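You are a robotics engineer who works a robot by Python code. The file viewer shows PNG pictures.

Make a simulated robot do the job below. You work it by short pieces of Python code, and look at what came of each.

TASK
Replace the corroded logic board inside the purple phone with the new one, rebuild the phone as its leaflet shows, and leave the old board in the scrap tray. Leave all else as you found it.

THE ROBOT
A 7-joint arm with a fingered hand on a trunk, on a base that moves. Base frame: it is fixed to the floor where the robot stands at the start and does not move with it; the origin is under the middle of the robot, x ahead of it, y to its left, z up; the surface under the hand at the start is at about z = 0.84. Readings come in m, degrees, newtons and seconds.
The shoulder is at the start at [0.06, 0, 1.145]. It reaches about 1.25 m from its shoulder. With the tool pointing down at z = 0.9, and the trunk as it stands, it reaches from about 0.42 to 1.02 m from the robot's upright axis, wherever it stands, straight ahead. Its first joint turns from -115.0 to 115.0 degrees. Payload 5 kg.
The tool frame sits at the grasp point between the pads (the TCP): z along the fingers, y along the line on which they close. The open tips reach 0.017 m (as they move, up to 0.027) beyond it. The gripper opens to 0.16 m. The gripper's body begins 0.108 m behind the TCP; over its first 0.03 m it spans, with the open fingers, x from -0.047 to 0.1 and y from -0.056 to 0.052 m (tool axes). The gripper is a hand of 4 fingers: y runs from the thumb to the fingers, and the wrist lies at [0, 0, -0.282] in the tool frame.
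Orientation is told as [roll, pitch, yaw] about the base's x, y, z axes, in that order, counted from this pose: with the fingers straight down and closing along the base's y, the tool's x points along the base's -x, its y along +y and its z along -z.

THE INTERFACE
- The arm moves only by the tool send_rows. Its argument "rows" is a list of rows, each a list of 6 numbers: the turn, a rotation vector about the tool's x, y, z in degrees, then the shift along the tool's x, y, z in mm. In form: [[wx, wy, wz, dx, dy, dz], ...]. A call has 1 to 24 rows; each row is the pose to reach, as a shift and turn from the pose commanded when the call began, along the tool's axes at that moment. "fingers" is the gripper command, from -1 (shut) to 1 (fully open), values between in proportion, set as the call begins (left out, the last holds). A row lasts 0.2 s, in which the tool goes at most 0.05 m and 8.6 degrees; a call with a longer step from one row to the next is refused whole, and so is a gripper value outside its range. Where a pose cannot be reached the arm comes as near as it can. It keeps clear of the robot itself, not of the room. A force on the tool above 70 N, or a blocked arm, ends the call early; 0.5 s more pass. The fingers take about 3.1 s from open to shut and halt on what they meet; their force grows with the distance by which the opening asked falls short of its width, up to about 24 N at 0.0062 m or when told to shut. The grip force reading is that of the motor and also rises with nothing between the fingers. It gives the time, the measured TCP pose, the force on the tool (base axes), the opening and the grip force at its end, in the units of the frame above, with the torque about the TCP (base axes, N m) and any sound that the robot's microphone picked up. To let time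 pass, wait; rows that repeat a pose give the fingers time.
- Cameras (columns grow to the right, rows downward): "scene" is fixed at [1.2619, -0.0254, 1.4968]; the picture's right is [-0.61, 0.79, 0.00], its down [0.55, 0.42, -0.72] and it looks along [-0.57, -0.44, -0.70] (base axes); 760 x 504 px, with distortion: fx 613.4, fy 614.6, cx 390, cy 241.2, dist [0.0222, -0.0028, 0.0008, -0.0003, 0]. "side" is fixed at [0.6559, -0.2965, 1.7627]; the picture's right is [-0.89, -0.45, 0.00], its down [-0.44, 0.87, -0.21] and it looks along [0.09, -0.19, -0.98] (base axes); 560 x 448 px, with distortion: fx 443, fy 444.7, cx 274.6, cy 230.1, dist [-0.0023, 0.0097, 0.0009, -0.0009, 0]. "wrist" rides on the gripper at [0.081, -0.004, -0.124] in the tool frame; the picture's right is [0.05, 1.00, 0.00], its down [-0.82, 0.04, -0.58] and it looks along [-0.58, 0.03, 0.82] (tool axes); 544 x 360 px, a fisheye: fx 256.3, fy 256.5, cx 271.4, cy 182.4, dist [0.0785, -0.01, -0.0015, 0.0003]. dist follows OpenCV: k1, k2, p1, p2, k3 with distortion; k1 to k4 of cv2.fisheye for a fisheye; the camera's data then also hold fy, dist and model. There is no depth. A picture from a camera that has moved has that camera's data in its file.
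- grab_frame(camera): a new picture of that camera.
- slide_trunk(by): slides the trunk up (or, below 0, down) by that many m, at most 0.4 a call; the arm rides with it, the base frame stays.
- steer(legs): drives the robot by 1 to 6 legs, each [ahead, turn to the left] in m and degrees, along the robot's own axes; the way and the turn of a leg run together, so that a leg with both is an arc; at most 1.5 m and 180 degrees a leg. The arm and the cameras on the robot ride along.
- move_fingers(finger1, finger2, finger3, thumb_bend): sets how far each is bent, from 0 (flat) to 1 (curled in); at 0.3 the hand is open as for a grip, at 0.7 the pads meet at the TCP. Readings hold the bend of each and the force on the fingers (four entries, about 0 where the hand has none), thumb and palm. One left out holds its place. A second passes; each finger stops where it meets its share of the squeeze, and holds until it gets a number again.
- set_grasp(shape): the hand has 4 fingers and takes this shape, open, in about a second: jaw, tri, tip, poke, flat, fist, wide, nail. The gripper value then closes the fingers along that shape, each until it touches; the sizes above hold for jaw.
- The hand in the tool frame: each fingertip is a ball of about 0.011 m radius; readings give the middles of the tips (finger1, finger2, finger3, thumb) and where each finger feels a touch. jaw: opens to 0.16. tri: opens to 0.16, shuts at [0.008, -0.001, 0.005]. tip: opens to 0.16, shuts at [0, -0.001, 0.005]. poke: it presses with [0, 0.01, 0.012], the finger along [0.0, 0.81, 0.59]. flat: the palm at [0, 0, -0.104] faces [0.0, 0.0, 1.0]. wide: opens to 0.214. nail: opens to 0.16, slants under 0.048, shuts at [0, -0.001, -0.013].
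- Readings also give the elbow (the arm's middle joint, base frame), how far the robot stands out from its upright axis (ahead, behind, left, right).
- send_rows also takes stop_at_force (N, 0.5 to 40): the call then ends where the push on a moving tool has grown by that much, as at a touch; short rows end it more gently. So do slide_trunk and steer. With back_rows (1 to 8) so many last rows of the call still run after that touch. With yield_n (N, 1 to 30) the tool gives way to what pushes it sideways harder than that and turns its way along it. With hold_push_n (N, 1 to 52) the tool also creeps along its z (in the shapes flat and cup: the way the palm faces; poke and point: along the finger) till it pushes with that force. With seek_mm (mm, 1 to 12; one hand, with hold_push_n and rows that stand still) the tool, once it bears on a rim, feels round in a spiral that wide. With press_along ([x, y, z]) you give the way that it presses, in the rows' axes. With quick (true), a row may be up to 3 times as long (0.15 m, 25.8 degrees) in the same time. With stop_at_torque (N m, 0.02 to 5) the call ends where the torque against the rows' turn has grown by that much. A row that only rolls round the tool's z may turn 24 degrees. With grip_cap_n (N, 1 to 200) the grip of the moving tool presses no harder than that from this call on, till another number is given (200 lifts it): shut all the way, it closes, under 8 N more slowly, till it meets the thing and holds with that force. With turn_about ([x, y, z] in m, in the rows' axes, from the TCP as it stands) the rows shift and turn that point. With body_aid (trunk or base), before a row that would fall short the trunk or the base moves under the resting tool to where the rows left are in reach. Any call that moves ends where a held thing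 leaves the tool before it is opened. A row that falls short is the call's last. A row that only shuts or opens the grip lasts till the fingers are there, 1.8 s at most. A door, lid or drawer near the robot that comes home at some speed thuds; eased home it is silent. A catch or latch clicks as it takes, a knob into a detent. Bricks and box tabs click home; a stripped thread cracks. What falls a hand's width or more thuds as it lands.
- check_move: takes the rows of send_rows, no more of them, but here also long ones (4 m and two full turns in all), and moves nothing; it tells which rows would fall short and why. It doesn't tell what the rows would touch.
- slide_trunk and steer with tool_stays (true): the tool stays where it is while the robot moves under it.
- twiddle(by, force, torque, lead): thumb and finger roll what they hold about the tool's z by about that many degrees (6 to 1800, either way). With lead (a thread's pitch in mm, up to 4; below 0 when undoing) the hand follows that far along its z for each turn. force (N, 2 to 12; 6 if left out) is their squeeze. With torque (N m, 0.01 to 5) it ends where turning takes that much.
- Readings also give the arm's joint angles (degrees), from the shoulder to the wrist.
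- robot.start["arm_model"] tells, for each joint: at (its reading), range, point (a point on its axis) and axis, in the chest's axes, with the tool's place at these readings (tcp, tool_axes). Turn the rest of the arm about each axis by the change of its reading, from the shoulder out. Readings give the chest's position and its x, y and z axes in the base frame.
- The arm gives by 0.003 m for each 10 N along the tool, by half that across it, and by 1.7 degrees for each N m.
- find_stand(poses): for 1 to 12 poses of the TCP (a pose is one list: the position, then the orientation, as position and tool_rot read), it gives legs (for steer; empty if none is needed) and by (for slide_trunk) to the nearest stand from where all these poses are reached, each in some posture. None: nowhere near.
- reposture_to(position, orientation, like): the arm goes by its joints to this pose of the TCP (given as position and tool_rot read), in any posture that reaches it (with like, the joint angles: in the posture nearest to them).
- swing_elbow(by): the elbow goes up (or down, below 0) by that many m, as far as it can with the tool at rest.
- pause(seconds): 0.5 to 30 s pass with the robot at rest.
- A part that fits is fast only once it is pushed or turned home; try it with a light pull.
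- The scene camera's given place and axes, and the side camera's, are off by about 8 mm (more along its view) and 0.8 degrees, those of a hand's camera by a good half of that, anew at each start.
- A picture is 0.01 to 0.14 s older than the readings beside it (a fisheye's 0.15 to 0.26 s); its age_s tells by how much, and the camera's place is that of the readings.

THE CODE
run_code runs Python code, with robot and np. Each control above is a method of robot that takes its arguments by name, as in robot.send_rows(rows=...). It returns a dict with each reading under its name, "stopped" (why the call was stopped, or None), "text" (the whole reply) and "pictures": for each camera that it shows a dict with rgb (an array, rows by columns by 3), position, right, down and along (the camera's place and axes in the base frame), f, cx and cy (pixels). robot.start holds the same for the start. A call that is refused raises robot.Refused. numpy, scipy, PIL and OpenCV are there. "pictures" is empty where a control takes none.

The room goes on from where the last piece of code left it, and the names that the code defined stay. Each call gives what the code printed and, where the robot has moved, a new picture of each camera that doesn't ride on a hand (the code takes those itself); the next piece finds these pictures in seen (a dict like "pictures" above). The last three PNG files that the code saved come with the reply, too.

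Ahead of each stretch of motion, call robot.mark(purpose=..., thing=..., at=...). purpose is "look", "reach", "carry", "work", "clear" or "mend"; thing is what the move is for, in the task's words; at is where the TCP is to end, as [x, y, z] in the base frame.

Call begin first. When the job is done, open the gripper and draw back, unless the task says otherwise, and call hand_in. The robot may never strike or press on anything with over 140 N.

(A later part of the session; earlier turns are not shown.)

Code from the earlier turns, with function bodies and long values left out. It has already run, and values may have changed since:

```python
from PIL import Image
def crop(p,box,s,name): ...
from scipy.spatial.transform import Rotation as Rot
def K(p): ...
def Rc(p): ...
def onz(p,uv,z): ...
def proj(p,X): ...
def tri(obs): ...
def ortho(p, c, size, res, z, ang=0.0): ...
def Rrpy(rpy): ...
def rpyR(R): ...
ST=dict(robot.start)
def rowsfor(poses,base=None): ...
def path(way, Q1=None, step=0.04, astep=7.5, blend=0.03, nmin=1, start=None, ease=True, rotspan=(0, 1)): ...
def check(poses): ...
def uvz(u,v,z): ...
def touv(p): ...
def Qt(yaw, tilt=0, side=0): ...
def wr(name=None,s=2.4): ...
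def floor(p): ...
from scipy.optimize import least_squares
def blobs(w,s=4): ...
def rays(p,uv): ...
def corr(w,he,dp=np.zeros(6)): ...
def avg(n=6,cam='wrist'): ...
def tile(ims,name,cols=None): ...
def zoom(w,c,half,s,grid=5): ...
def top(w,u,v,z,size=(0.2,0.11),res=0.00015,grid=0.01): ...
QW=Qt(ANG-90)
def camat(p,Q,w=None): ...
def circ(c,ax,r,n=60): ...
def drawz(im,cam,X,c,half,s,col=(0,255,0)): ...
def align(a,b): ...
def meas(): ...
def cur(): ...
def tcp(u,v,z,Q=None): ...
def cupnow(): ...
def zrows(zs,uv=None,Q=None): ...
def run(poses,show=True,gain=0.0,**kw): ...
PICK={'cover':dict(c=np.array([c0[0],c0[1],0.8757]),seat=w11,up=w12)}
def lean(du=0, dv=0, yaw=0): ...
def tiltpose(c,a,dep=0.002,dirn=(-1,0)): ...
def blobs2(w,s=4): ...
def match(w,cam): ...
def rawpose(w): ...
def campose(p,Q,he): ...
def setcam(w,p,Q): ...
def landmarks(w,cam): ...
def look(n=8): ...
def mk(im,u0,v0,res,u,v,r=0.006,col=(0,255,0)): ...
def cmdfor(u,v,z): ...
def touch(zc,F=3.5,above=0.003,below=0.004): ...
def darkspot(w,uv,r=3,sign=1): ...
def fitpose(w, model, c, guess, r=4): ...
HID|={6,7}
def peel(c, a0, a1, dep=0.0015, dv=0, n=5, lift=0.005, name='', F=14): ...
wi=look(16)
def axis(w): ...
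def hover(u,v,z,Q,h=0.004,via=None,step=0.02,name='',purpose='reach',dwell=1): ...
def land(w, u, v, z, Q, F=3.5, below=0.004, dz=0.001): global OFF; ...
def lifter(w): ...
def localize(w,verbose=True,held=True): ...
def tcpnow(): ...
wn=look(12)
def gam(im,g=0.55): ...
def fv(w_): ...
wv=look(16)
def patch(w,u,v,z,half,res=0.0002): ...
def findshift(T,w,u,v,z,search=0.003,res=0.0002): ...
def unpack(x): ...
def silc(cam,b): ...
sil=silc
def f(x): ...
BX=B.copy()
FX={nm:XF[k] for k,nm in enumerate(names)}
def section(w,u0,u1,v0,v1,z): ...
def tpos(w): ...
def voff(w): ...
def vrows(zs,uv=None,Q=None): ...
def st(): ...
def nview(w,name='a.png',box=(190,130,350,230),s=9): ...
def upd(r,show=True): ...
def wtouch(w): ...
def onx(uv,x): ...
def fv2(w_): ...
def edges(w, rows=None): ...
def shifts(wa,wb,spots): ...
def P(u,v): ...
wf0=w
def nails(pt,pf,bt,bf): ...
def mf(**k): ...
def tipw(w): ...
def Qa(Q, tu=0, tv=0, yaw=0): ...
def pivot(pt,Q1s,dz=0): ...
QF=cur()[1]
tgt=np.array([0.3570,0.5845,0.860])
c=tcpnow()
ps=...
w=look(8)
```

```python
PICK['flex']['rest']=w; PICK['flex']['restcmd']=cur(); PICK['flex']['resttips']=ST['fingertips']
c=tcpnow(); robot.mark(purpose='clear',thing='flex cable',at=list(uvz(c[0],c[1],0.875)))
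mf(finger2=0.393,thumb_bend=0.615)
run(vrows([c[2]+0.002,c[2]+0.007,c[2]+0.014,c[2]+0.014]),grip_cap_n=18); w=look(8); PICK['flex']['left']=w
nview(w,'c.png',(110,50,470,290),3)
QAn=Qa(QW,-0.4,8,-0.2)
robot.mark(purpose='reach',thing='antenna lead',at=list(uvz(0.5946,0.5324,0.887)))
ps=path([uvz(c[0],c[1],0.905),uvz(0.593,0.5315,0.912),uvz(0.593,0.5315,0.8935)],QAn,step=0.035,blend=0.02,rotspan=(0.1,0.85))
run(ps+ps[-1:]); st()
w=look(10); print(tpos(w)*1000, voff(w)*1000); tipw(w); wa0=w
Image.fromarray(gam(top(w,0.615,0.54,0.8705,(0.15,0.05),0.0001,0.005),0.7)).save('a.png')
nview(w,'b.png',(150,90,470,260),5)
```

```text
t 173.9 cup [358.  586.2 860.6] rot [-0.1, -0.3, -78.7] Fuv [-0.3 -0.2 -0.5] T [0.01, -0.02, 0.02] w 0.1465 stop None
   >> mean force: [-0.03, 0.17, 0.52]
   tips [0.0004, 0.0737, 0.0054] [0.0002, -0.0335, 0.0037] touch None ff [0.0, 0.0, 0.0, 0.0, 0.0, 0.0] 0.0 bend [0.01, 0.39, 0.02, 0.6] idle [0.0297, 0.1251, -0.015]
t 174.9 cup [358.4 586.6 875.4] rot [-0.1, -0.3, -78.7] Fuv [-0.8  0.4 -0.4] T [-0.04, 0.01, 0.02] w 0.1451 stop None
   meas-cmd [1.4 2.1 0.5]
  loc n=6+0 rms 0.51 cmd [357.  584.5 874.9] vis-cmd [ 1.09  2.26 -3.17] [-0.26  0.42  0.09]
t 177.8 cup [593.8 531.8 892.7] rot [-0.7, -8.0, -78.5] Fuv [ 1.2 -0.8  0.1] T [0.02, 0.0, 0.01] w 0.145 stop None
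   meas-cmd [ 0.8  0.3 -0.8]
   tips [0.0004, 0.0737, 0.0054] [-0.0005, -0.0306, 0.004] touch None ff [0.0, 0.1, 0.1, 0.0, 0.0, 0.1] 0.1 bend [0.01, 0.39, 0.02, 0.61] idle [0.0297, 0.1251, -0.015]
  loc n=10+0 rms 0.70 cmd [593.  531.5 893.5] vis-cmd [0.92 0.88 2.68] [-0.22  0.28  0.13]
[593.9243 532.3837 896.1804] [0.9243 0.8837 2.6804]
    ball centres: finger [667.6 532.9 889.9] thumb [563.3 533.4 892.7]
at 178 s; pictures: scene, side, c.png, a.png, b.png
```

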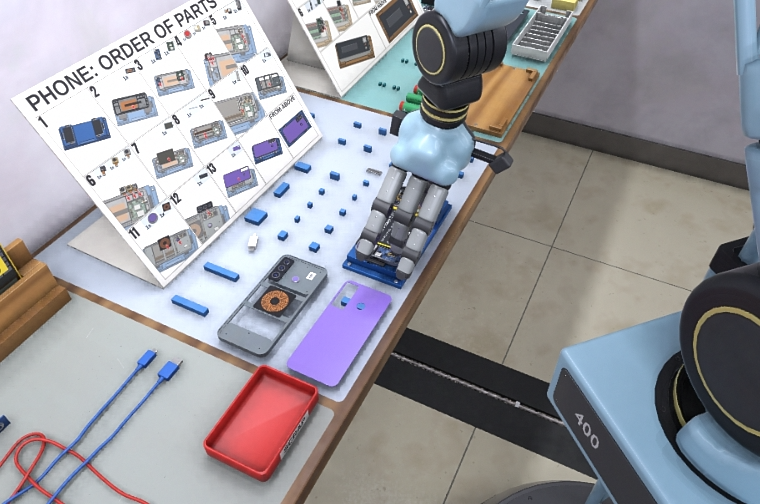

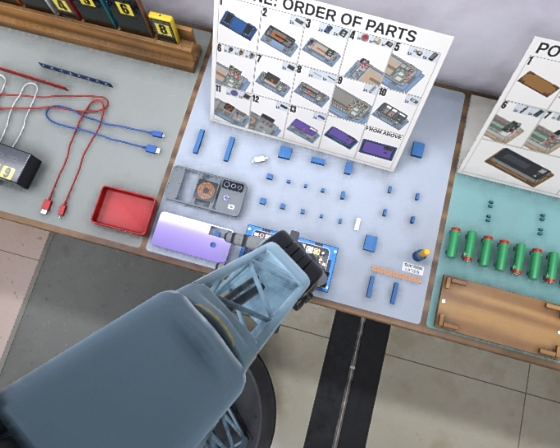

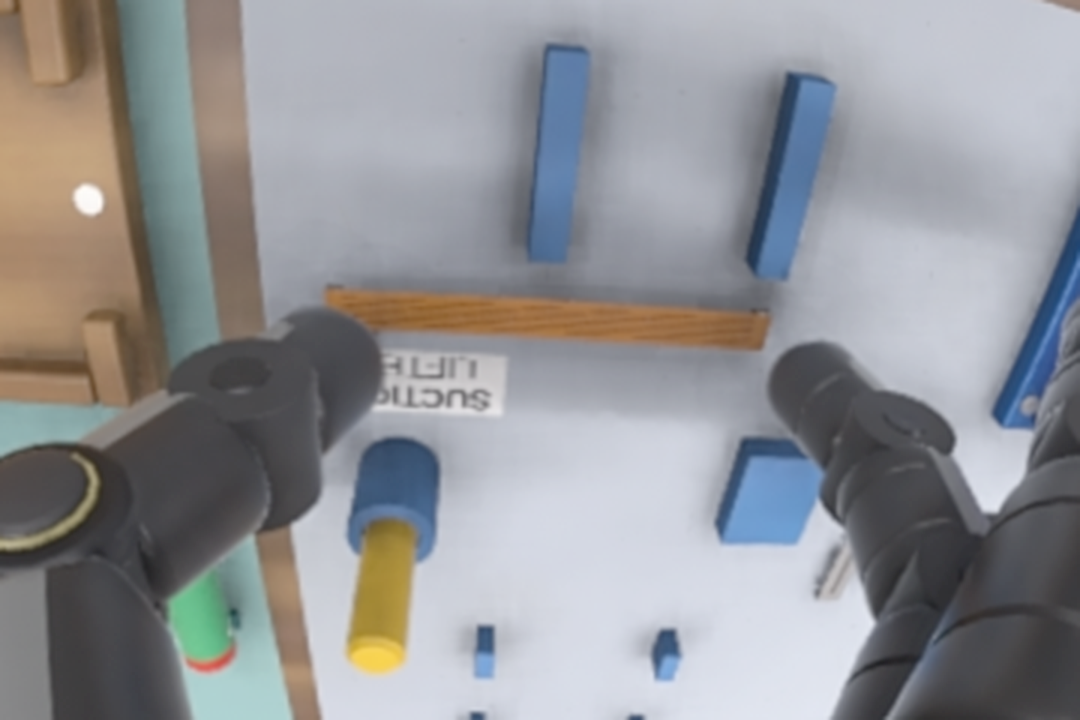

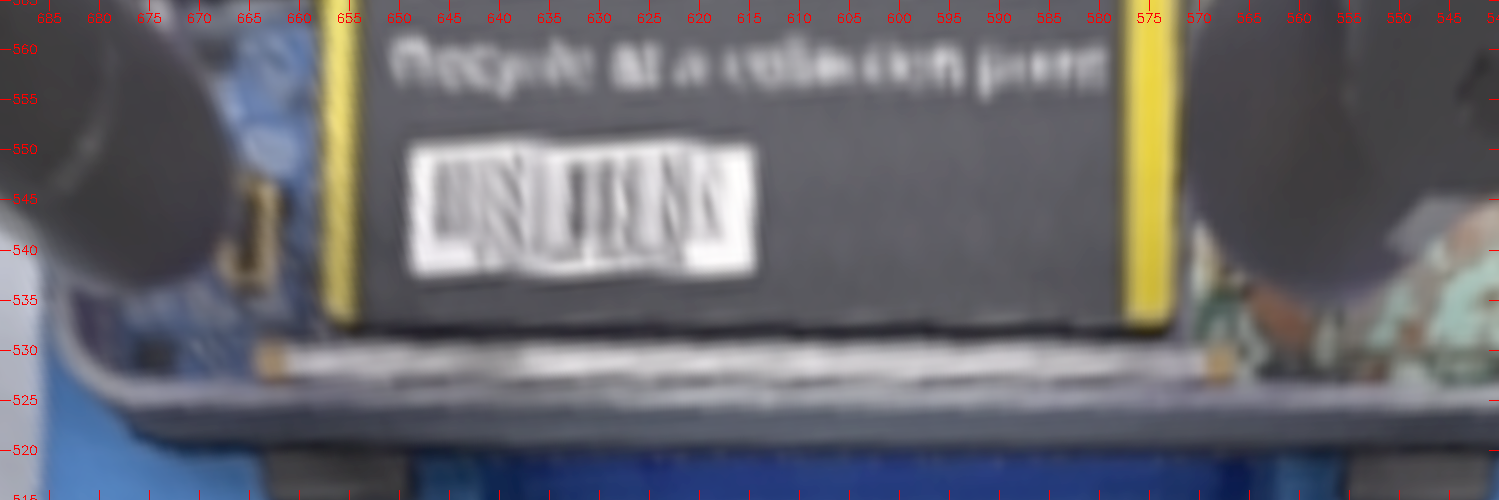

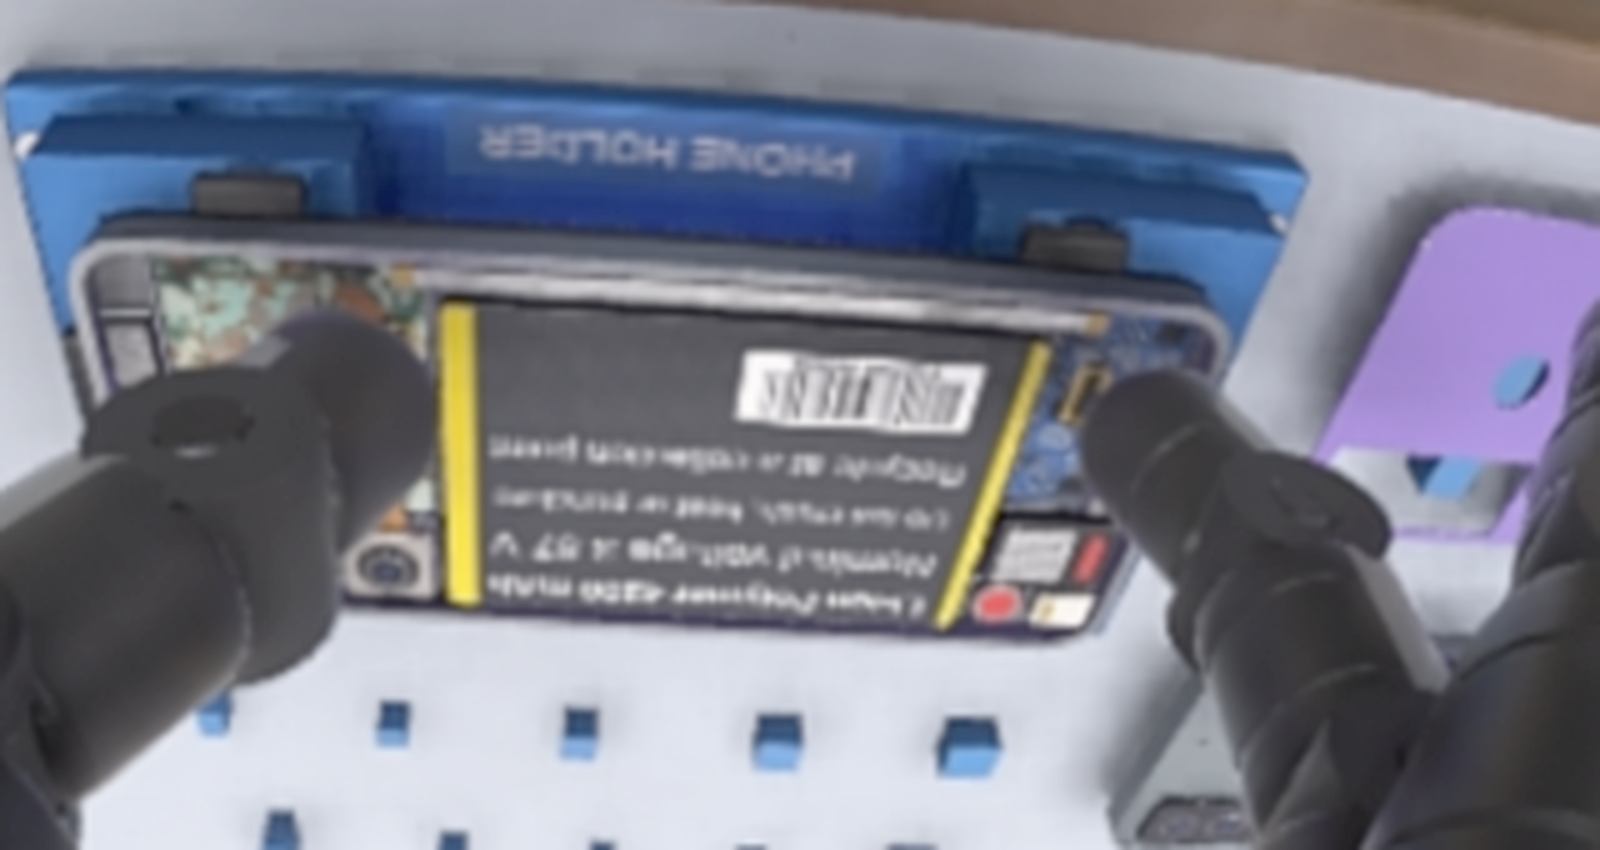

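```python
for k,v_ in FX.items(): print(k,(touv(v_)*1000).round(1),end='; ')
```

```text
brk_near [565.5 536.6 871.9]; brk_far [565.4 561.3 871.7]; brk_rib [565.5 540.6 872.1]; bat_near [574.5 533.6 871.1]; bat_far [574.4 592.5 871.3]; txt1 [581.5 578.6 871.1]; txt2 [582.3 558.9 871.1]; txt3 [599.3 588.5 871.1]; txt4 [619.3 578.8 871.1]; txt5 [644.2 578.8 871.1]; txt6 [639.2 558.7 871.1]; txt7 [647.1 588.7 871.1]; batL [655.9 592.5 871.3]; batL2 [656.2 534.8 871.1]; ant_r [567.8 529.5 869.3]; ant_l [662.4 529.6 870.5]; flex_stripe [574.3 547.8 871.3]; flex_end [666.7 547.7 871.7]; bigcorner [568.7 579.5 871.2]; biglens [562.7 585.7 872. ]; con1 [562.7 571.7 869.1]; con2 [547.4 571.8 868.4]; con3 [535.6 571.8 868.4]; con4 [536.5 563.3 869.5]; fcam [527.  563.8 870.6]; ear [526.9 551.8 870.3]; ear2 [526.6 540.9 869.7]; can1 [550.6 553.3 868.9]; can2 [548.6 538.1 869.5]; pcb1 [537.4 551.4 868.4]; pcb2 [555.6 566.6 868.4]; rimc1 [524.1 527.4 873.9]; rimc2 [523.5 595.  870.1]; motor [664.3 588.8 870.1]; spk [668.4 576.5 868.9]; text [602.4 519.6 849.8]; text2 [617.9 519.7 849.5]; clip1 [552.5 521.2 868.1]; clip2 [539.4 521.2 868.3]; scr1 [507.4 522.7 850.8]; scr2 [507.  598.4 849.4]; gold [547.5 586.  871.2]; blk [534.5 585.6 872.1];
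at 178 s; pictures: none, as the robot has not moved
```

```python
FIXED=[(0.590,0.5196,0.8498,0.005),(0.605,0.5196,0.8498,0.005),(0.620,0.5196,0.8498,0.005),(0.6643,0.5888,0.8701,0.005),(0.668,0.576,0.8695,0.006),(0.527,0.5518,0.870,0.004),(0.527,0.541,0.870,0.004),(0.5074,0.5227,0.8505,0.004),(0.507,0.5984,0.850,0.004),(0.695,0.5227,0.8505,0.004),(0.695,0.5984,0.8505,0.004),(0.6745,0.531,0.8685,0.003),(0.5525,0.5212,0.868,0.003),(0.5394,0.5212,0.868,0.003),(0.6505,0.5212,0.868,0.003),(0.663,0.5212,0.868,0.003),(0.676,0.561,0.870,0.004)]
BAT=[(0.583,0.588,0.8711,0.005),(0.583,0.578,0.8711,0.005),(0.583,0.563,0.8711,0.006),(0.612,0.583,0.8711,0.007),(0.612,0.563,0.8711,0.006),(0.643,0.583,0.8711,0.007),(0.643,0.563,0.8711,0.006),(0.5745,0.5345,0.8711,0.0025),(0.6555,0.5345,0.8711,0.0025)]
def relloc(w,ref,spots,rests=True,verbose=True,thr=0.85):
    p0,Q0=rawpose(w); pr,Qr=rawpose(ref); dQ=ref['vis'][1]@Qr.T; Qp=dQ@Q0
    obs=[]; M=[]
    if rests:
        a={int(m[0]):m for m in match(ref,ref)}; 
        for m in match(w,w):
            i=int(m[0])
            if i in a and i not in HID: q,_=sil(ref,BX[i]); M.append((i,m[1]-(a[i][1]-q[0]),m[2]-(a[i][2]-q[1])))
    for it in range(2):
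        obs=[]
        for (u,v,z,h) in spots:
            X=uvz(u,v,z); ok=True
            for c in (w,ref):
                q=proj(c,X)[0]; ok&=bool(12<q[0]<532 and 8<q[1]<352)
            if not ok: continue
            d,s=findshift(patch(ref,u,v,z,h),w,u,v,z,0.003 if it==0 else 0.0012)
            if s>thr: obs.append((X,proj(w,uvz(u+d[0],v+d[1],z))[0]))
        p1=w['vis'][0]
        def f(x):
            cam=camat(p1+x[:3],Rot.from_rotvec(x[3:]).as_matrix()@Qp); r=[]
            for m in M: q,_=sil(cam,BX[m[0]]); r+=[(q[0]-m[1])/0.2,(q[1]-m[2])/0.2]
            for X,uv in obs: r+=list((proj(cam,X)[0]-uv)/0.12)
            return np.r_[r,x[:3]/0.004,x[3:]/0.002]
        s=least_squares(f,np.zeros(6),loss='soft_l1',x_scale=0.001); setcam(w,p1+s.x[:3],Rot.from_rotvec(s.x[3:]).as_matrix()@Qp)
    if verbose: print('  rel n=%d+%d rms %.2f'%(len(M),len(obs),np.sqrt(np.mean(s.fun[:-6]**2))),'tcp',(tpos(w)*1000).round(2),'vis-cmd',(voff(w)*1000).round(2),Rot.from_matrix(w['vis'][1]@w['tcp'][1].T).as_rotvec(degrees=True).round(2))
    return w
for ref in (wf0,PICK['flex']['seat'],wn):
    relloc(dict(wa0),ref,FIXED+BAT)
relloc(dict(wf0),wn,FIXED+BAT); relloc(dict(PICK['flex']['seat']),wn,FIXED+BAT); relloc(dict(wi),wn,FIXED+BAT);  print(tpos(wi)*1000)
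relloc(dict(wv),wn,FIXED+BAT);  print(tpos(wv)*1000)
```

```text
rel n=11+20 rms 2.42 tcp [594.01 532.92 896.1 ] vis-cmd [1.01 1.42 2.6 ] [-0.16  0.37  0.13]
  rel n=11+19 rms 2.07 tcp [594.02 533.2  895.92] vis-cmd [1.02 1.7  2.42] [-0.16  0.39  0.13]
  rel n=8+18 rms 3.09 tcp [593.78 532.84 896.44] vis-cmd [0.78 1.34 2.94] [-0.07  0.3   0.19]
  rel n=8+17 rms 2.53 tcp [617.98 544.59 898.66] vis-cmd [0.98 1.09 1.66] [-0.02  0.01  0.24]
  rel n=8+17 rms 2.60 tcp [592.22 543.96 887.14] vis-cmd [0.14 0.86 1.12] [-0.1   0.43 -0.03]
  rel n=4+22 rms 2.31 tcp [559.62 591.51 935.51] vis-cmd [-1.27  0.85  1.53] [ 0.14  0.55 -0.24]
[559.5625 591.4338 935.5403]
  rel n=6+6 rms 2.46 tcp [567.67 551.95 888.11] vis-cmd [ 1.67 -0.05  0.11] [-0.32 -0.08  0.  ]
[567.5326 552.0246 887.8689]
at 178 s; pictures: none, as the robot has not moved
```

```python
r=run(vrows(np.arange(0.892,0.8815,-0.0008),(0.5937,0.5311),QAn),stop_at_force=3); st()
w=look(8); relloc(w,wa0,FIXED+BAT); tipw(w)
nview(w,'b.png',(150,90,470,260),5)
```

```text
t 180.5 cup [594.8 530.3 886.9] rot [-0.8, -8.0, -78.5] Fuv [-0.4  0.4  1.3] T [0.01, 0.07, -0.01] w 0.1431 stop stopped in row 11: the force on the tool changed by as much as was asked; the commanded pose now lies on the row's line, as far along as the tool got
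   >> stopped in row 11: the force on the tool changed by as much as was asked; the commanded pose now lies on the row's line, as far along as the tool got
   tips [0.0004, 0.0737, 0.0054] [-0.0008, -0.0288, 0.004] touch [None, None, None, [0.0071, -0.0326, 0.0185]] ff [0.0, 0.0, 0.0, 0.0, 1.1, 0.1] 1.2 bend [0.01, 0.39, 0.02, 0.62] idle [0.0297, 0.1251, -0.015]
  loc n=11+0 rms 0.77 cmd [593.7 531.1 886.9] vis-cmd [ 0.64 -0.04 -0.78] [-0.18  0.35  0.04]
  rel n=11+19 rms 1.19 tcp [594.12 530.93 886.07] vis-cmd [ 0.42 -0.17 -0.83] [-0.21  0.33  0.1 ]
    ball centres: finger [667.7 531.5 879.7] thumb [565.3 532.2 882.6]
    contact [561.3 526.4 867.2]
at 180 s; pictures: scene, side, b.png
```

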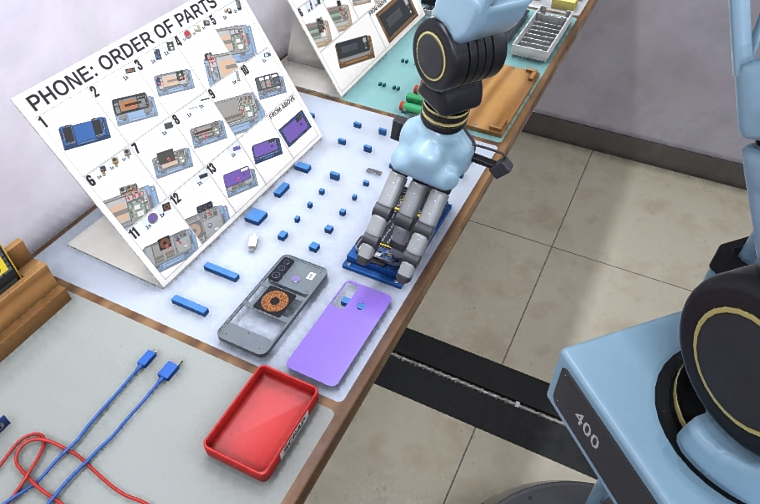

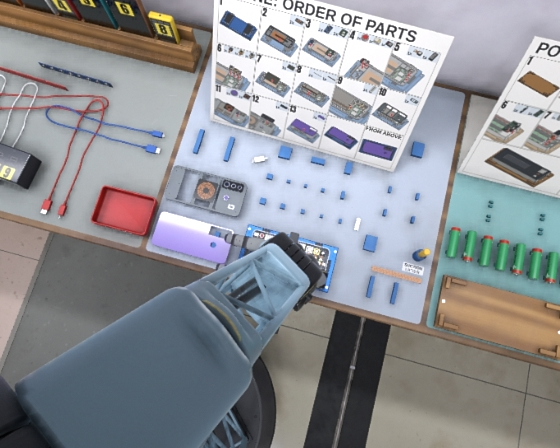

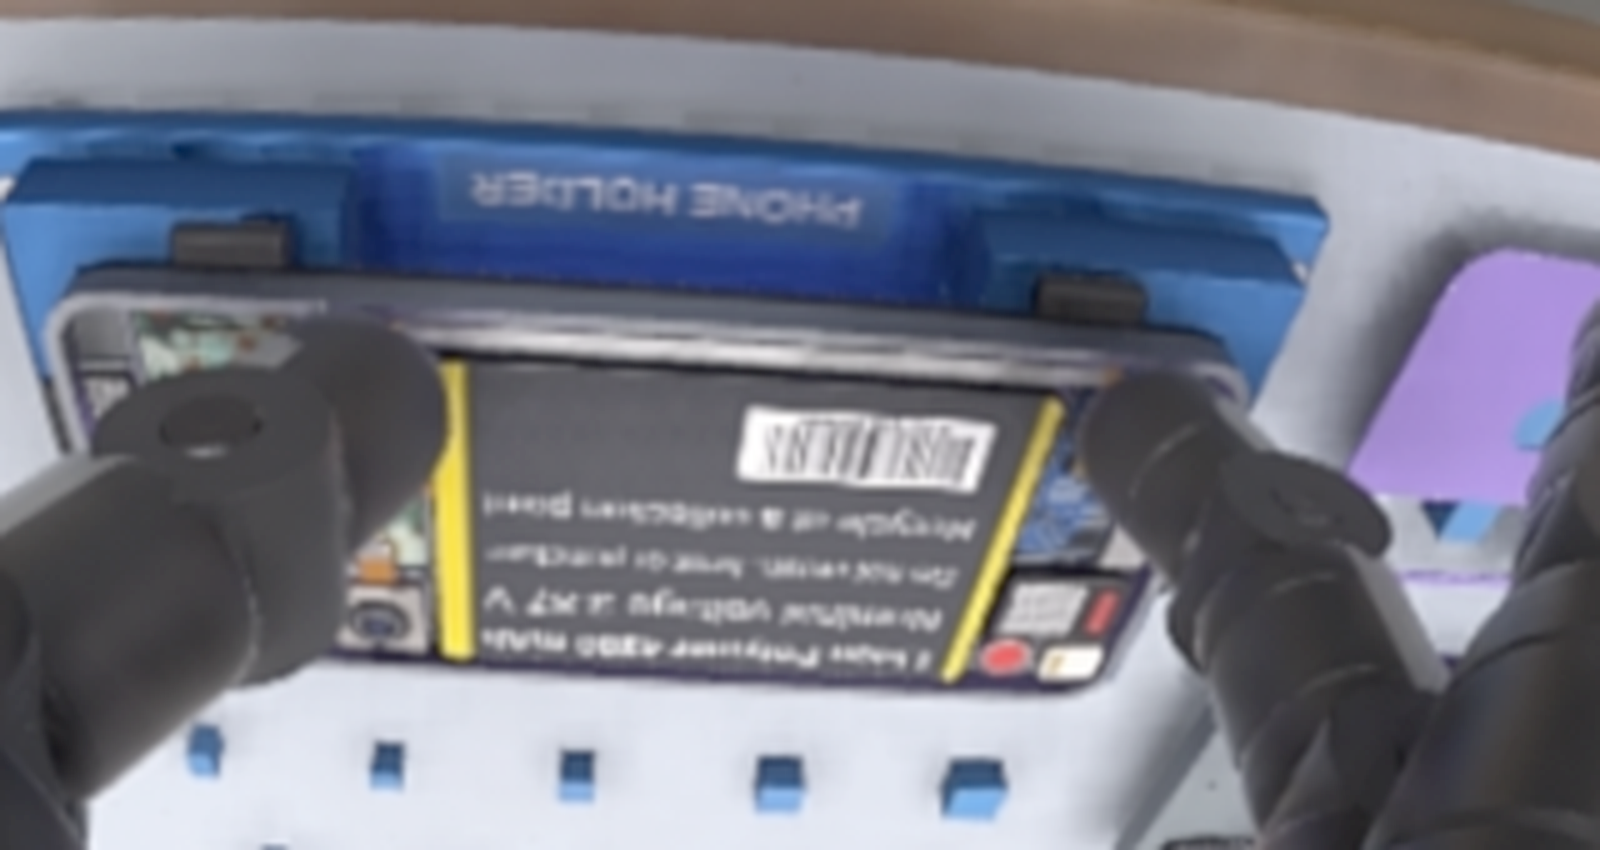

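```python
mf(finger2=0.43,thumb_bend=0.68)
w=look(8); relloc(w,wa0,FIXED+BAT); tipw(w)
nview(w,'b.png',(150,90,470,260),5)
```

```text
t 181.4 cup [593.3 529.7 887.4] rot [-1.1, -8.0, -78.5] Fuv [-3.3 -1.6  6.3] T [-0.01, 0.28, -0.01] w 0.1411 stop None
   >> mean force: [-2.04, 0.56, 4.51]
   >> heard: pop
   tips [0.0008, 0.0646, 0.0064] [0.0006, -0.0273, 0.0072] touch [None, None, None, [0.0066, -0.0315, 0.0209]] ff [0.0, 0.3, 0.0, 0.0, 6.1, 0.0] 3.4 bend [0.01, 0.43, 0.02, 0.65] idle [0.0297, 0.1251, -0.015]
  loc n=12+0 rms 0.78 cmd [593.7 531.1 886.9] vis-cmd [-0.78 -0.24  1.03] [-0.34  0.65 -0.  ]
  rel n=11+19 rms 0.89 tcp [592.92 530.69 888.11] vis-cmd [-0.78 -0.41  1.21] [-0.29  0.63 -0.01]
    ball centres: finger [657.4 531.1 880.5] thumb [565.5 531.  881.4]
    contact [561.  527.  867.1]
at 181 s; pictures: scene, side, b.png
```

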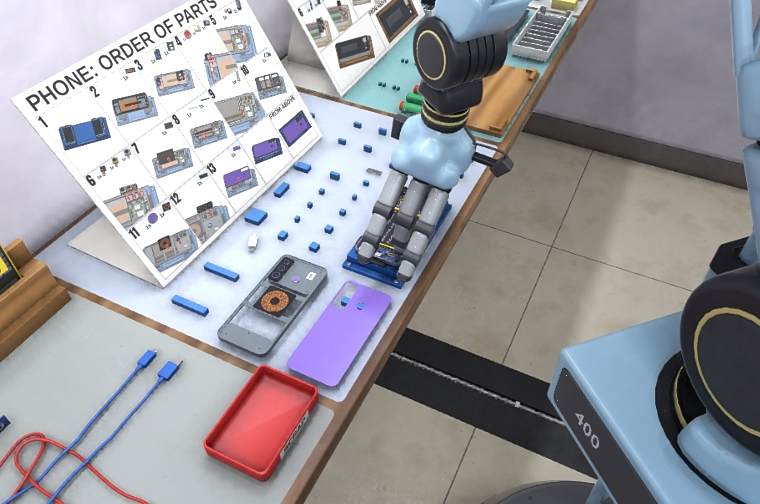

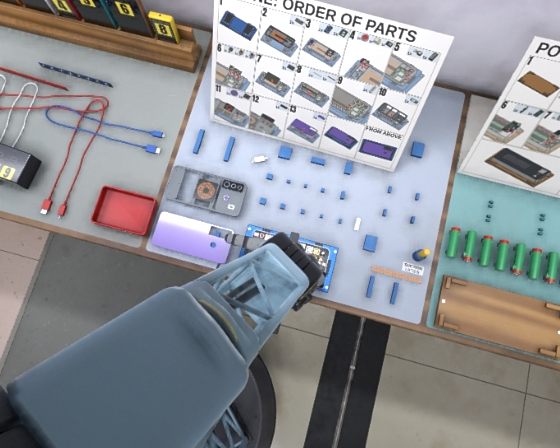

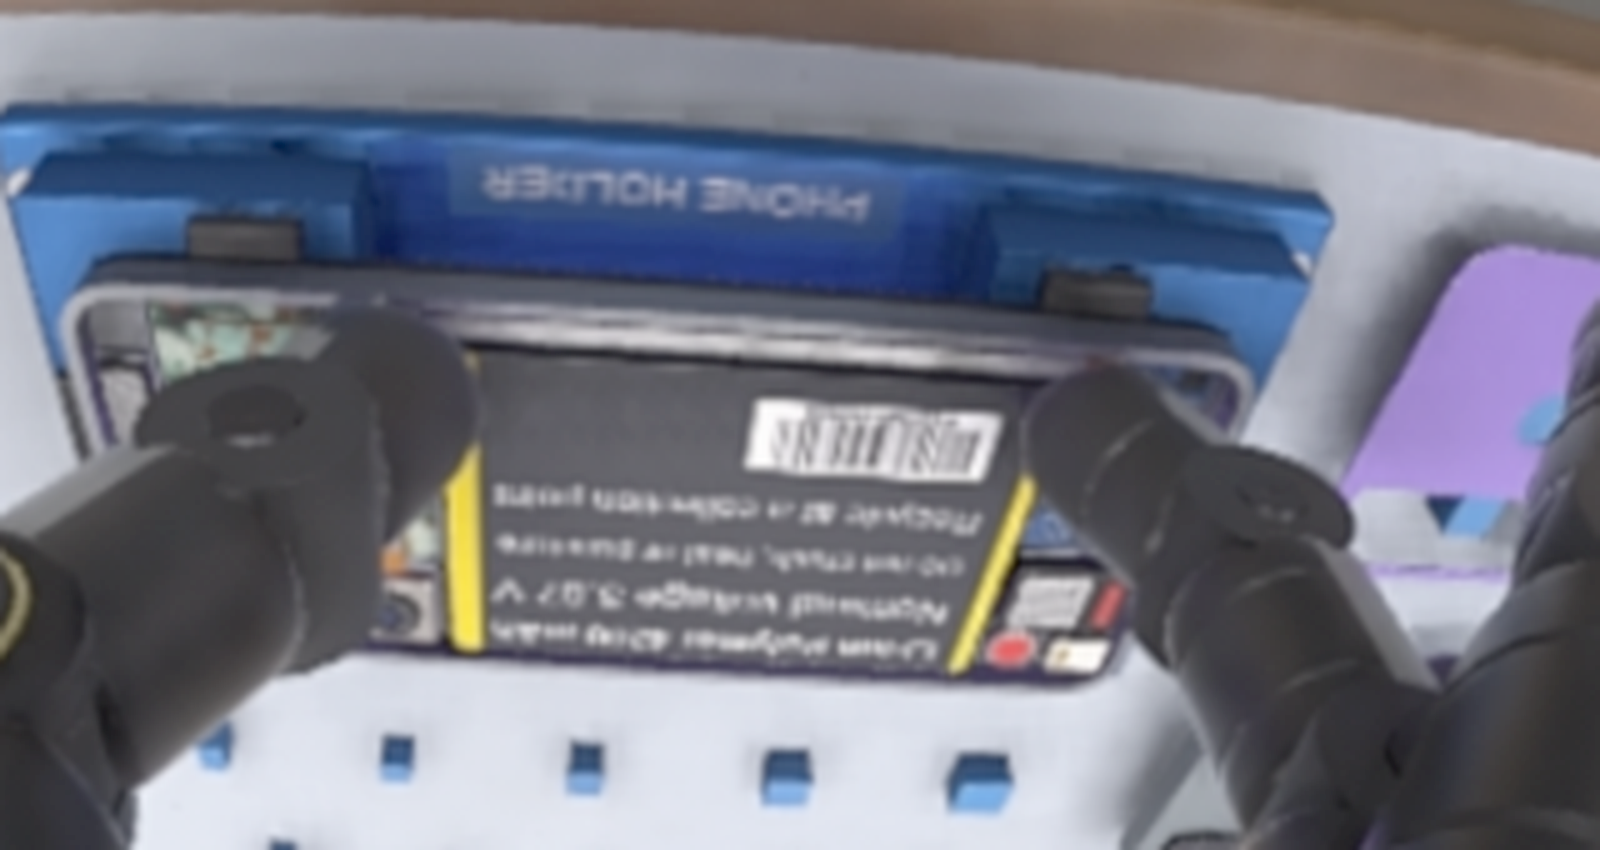

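```python
c=tcpnow(); robot.mark(purpose='mend',thing='antenna lead',at=list(uvz(c[0],c[1],c[2]+0.0015)))
r=run(vrows(c[2]+np.array([0.0008,0.0015,0.0015,0.0015]),(c[0],c[1]+0.0003))); st()
w=look(8); relloc(w,wa0,FIXED+BAT); tipw(w)
nview(w,'b.png',(150,90,470,260),5)
```

```text
t 182.7 cup [595.5 531.3 887.9] rot [-0.6, -7.9, -78.3] Fuv [-2.  -1.4  3.7] T [0.04, -0.17, 0.11] w 0.1394 stop None
   >> mean force: [-1.52, -0.46, 2.64]
   >> heard: snap
   meas-cmd [ 2.1  0.2 -1.6]
   tips [-0.0003, 0.0656, 0.0057] [-0.0004, -0.0251, 0.0054] touch [None, [0.0061, 0.0677, 0.0179], None, [0.0059, -0.0289, 0.0218]] ff [0.1, 3.7, 0.1, 0.0, 1.8, 0.0] 2.4 bend [0.01, 0.43, 0.02, 0.66] idle [0.0297, 0.1251, -0.015]
  loc n=12+0 rms 0.68 cmd [593.7 531.4 888.4] vis-cmd [ 0.53  0.16 -0.7 ] [-0.2   0.25  0.25]
  rel n=11+18 rms 1.26 tcp [594.33 531.52 887.82] vis-cmd [ 0.63  0.12 -0.58] [-0.16  0.25  0.22]
    ball centres: finger [659.9 532.6 881.5] thumb [569.2 532.7 882.8]
    contact [661.8 528.  868.5]
    contact [565.2 528.7 865.7]
at 183 s; pictures: scene, side, b.png
```

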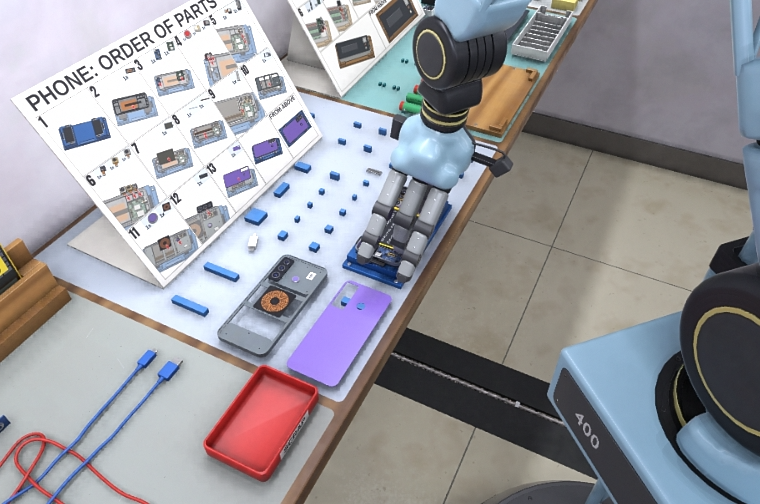

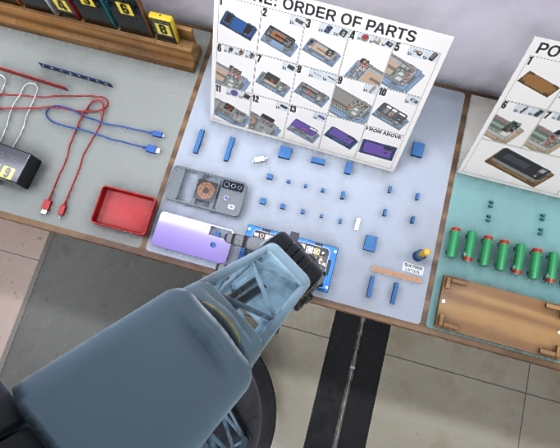

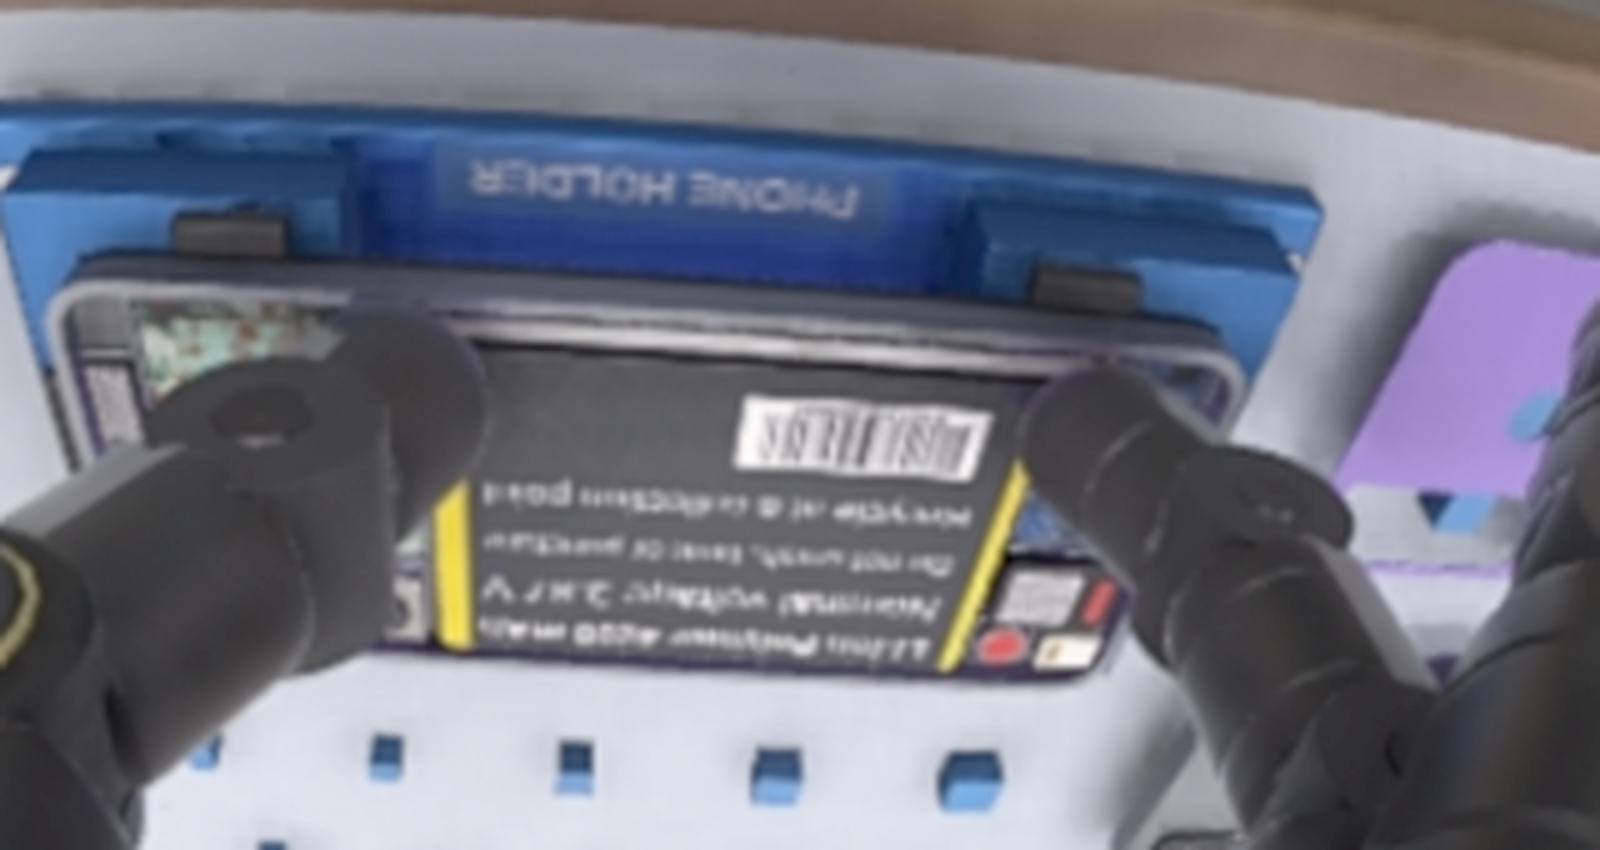

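```python
mf(finger2=0.408)
r=run(pivot((0.006,-0.029,0.020),[Qa(QW,t,8,-0.2) for t in np.linspace(-0.6,-2.0,8)]),stop_at_force=1.5); st()
w=look(8); relloc(w,wa0,FIXED+BAT); tipw(w); print(Rot.from_matrix(cur()[1]@QAn.T).as_rotvec(degrees=True))
nview(w,'b.png',(150,90,470,260),5)
```

```text
t 183.7 cup [595.4 531.4 887.8] rot [-0.7, -8.1, -78.4] Fuv [-0.4  1.1  3.6] T [0.0, 0.09, 0.01] w 0.1391 stop None
   >> mean force: [-0.73, -0.32, 2.66]
   tips [0.0, 0.0689, 0.0054] [-0.0008, -0.0254, 0.0064] touch [None, None, None, [0.007, -0.0291, 0.0209]] ff [0.0, 0.0, 0.1, 0.0, 3.5, 0.0] 1.4 bend [0.01, 0.41, 0.02, 0.66] idle [0.0297, 0.1251, -0.015]
t 185.1 cup [595.5 531.7 887.9] rot [-1.4, -8.2, -78.4] Fuv [-0.2 -0.1  1. ] T [0.02, 0.0, 0.01] w 0.1394 stop stopped in row 4: the force on the tool changed by as much as was asked; the commanded pose now lies on the row's line, as far along as the tool got
   >> stopped in row 4: the force on the tool changed by as much as was asked; the commanded pose now lies on the row's line, as far along as the tool got
   tips [0.0, 0.0689, 0.0054] [-0.0008, -0.0254, 0.0064] touch [None, None, None, [0.0072, -0.0294, 0.0215]] ff [0.0, 0.1, 0.0, 0.0, 0.5, 0.0] 0.4 bend [0.01, 0.41, 0.02, 0.66] idle [0.0297, 0.1251, -0.015]
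  loc n=11+0 rms 0.99 cmd [594.5 531.5 887.2] vis-cmd [0.42 0.14 0.63] [-0.34  0.05  0.16]
  rel n=10+20 rms 1.65 tcp [594.99 531.59 887.79] vis-cmd [0.48 0.11 0.58] [-0.34  0.04  0.14]
    ball centres: finger [663.8 532.6 880.9] thumb [569.5 533.2 882.1]
    contact [565.1 527.5 866.1]
[-0.1572  0.7818 -0.0558]
at 185 s; pictures: scene, side, b.png
```

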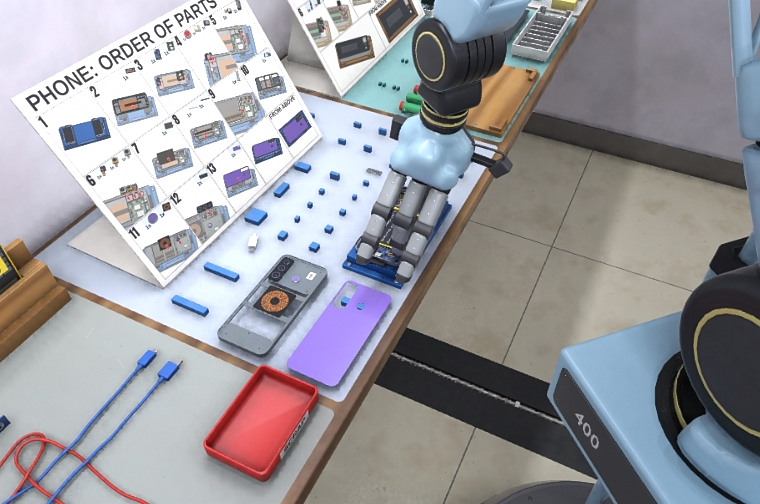

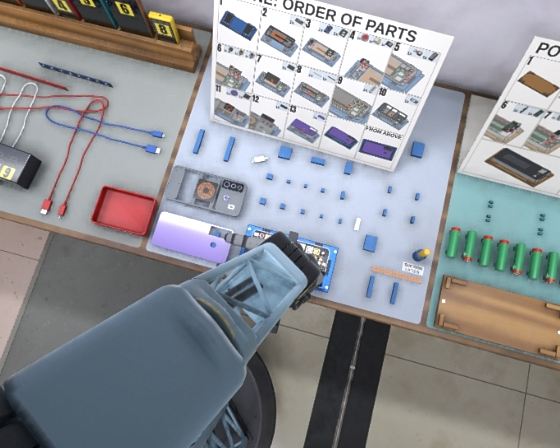

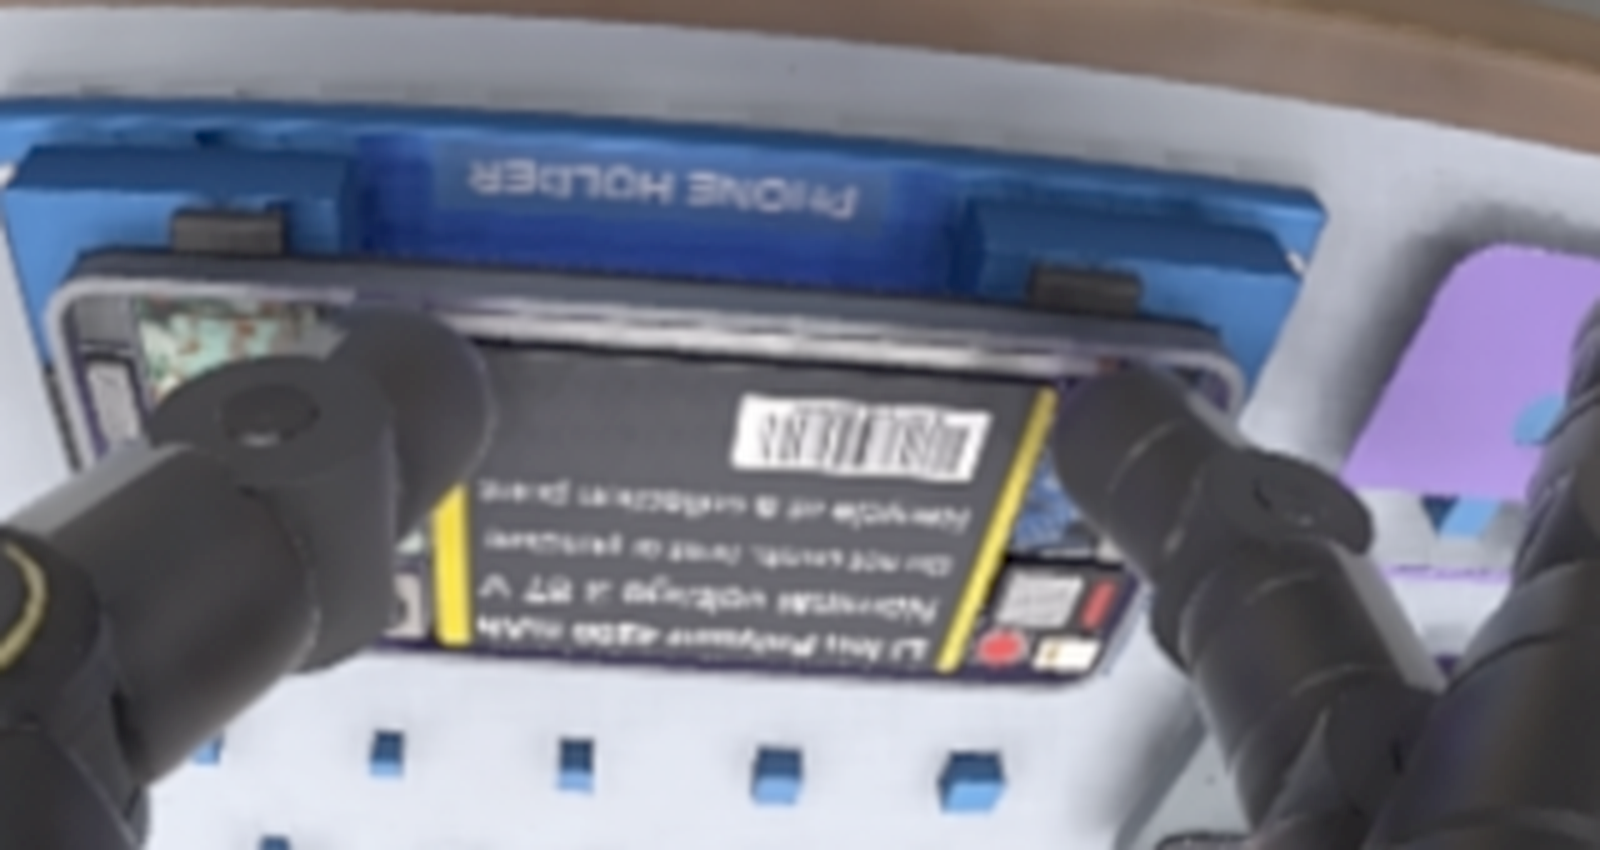

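```python
r=run(pivot((0.007,-0.029,0.021),[Qa(QW,t,8,-0.2) for t in np.linspace(-1.4,-2.8,8)]),stop_at_force=1.8); st()
w=look(8); relloc(w,wa0,FIXED+BAT); tipw(w); print(Rot.from_matrix(cur()[1]@QAn.T).as_rotvec(degrees=True))
```

```text
t 186.1 cup [595.4 531.8 887.7] rot [-1.6, -8.1, -78.4] Fuv [ 1.  -0.1  1.6] T [-0.01, 0.04, -0.01] w 0.1394 stop stopped in row 3: the force on the tool changed by as much as was asked; the commanded pose now lies on the row's line, as far along as the tool got
   >> stopped in row 3: the force on the tool changed by as much as was asked; the commanded pose now lies on the row's line, as far along as the tool got
   tips [0.0, 0.0689, 0.0054] [-0.0008, -0.0254, 0.0064] touch [None, None, None, [0.0072, -0.0295, 0.0211]] ff [0.0, 0.0, 0.0, 0.1, 0.7, 0.1] 0.2 bend [0.01, 0.41, 0.02, 0.66] idle [0.0297, 0.1251, -0.015]
  loc n=12+0 rms 0.98 cmd [594.6 531.5 887.1] vis-cmd [-0.72  0.19  0.61] [-0.2  -0.32  0.18]
  rel n=11+19 rms 1.38 tcp [593.75 531.72 887.76] vis-cmd [-0.82  0.23  0.64] [-0.16 -0.32  0.21]
    ball centres: finger [662.5 532.6 880.6] thumb [568.2 533.4 882.2]
    contact [563.7 527.5 866.6]
[-0.2752  1.368  -0.0976]
at 186 s; pictures: scene, side
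```

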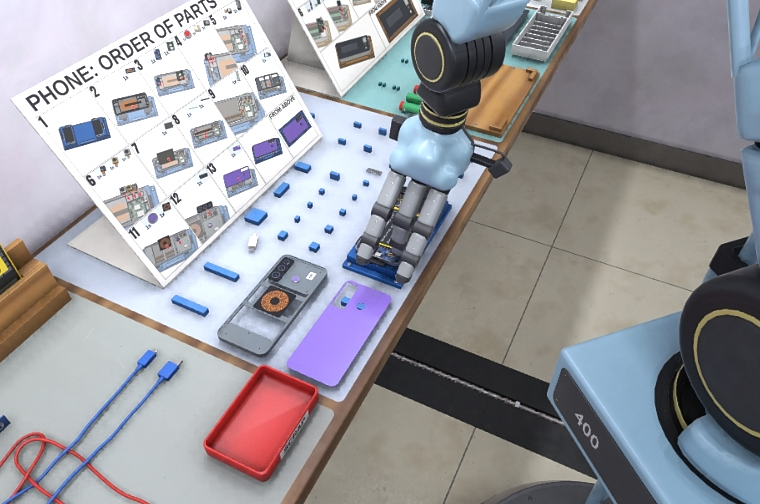

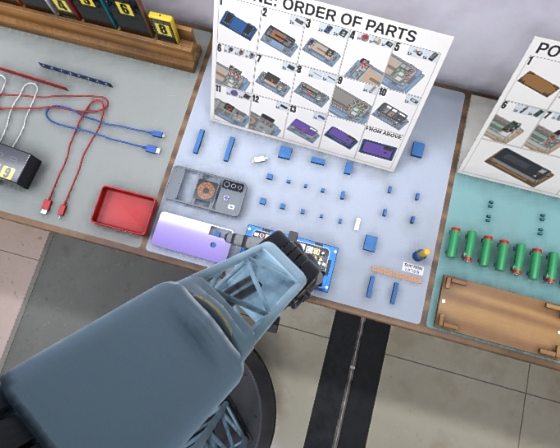

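```python
r=run(pivot((0.007,-0.029,0.021),[Qa(QW,t,8,-0.2) for t in (-2.0,-2.2,-2.2)],dz=0.0002)); st()
w=look(8); relloc(w,wa0,FIXED+BAT); tipw(w)
if ST['finger forces'][1]<0.6:
    mf(finger2=0.428,thumb_bend=0.68)
    w=look(8); relloc(w,wa0,FIXED+BAT); tipw(w)
nview(w,'b.png',(150,90,470,260),5)
```

```text
t 186.7 cup [594.9 531.6 887.7] rot [-2.0, -8.2, -78.4] Fuv [-0.2  0.9  0.6] T [-0.02, -0.03, -0.01] w 0.1394 stop None
   meas-cmd [0.2 0.1 0.6]
   tips [0.0, 0.0689, 0.0054] [-0.0008, -0.0254, 0.0064] touch None ff [0.0, 0.1, 0.1, 0.0, 0.0, 0.0] 0.0 bend [0.01, 0.41, 0.02, 0.66] idle [0.0297, 0.1251, -0.015]
  loc n=11+0 rms 0.87 cmd [594.7 531.5 887.1] vis-cmd [-0.8   0.18  0.58] [-0.32 -0.33  0.24]
  rel n=10+20 rms 1.42 tcp [593.92 531.64 887.77] vis-cmd [-0.8   0.14  0.66] [-0.27 -0.34  0.22]
    ball centres: finger [662.6 532.6 880.1] thumb [568.3 533.3 882.4]
t 187.9 cup [591.8 532.1 887.6] rot [-2.2, -7.9, -78.3] Fuv [-9.  -0.4 -0.1] T [-0.02, -0.04, 0.04] w 0.1345 stop None
   >> mean force: [-3.91, -0.81, -0.02]
   tips [0.0006, 0.0712, 0.0067] [-0.0004, -0.02, 0.005] touch [None, [0.0056, 0.0748, 0.0174], None, [0.0058, -0.0234, 0.0188]] ff [0.1, 5.9, 0.1, 0.0, 14.7, 0.0] 10.1 bend [0.01, 0.4, 0.02, 0.67] idle [0.0297, 0.1251, -0.015]
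  loc n=12+0 rms 0.76 cmd [594.7 531.5 887.1] vis-cmd [-3.1   0.59  0.31] [-0.03  0.04  0.3 ]
  rel n=11+18 rms 1.34 tcp [591.68 532.02 887.41] vis-cmd [-3.04  0.52  0.3 ] [-0.05  0.07  0.28]
    ball centres: finger [662.6 532.5 877.9] thumb [571.5 533.1 883.3]
    contact [665.7 529.  866.5]
    contact [567.5 528.9 868.9]
at 188 s; pictures: scene, side, b.png
```

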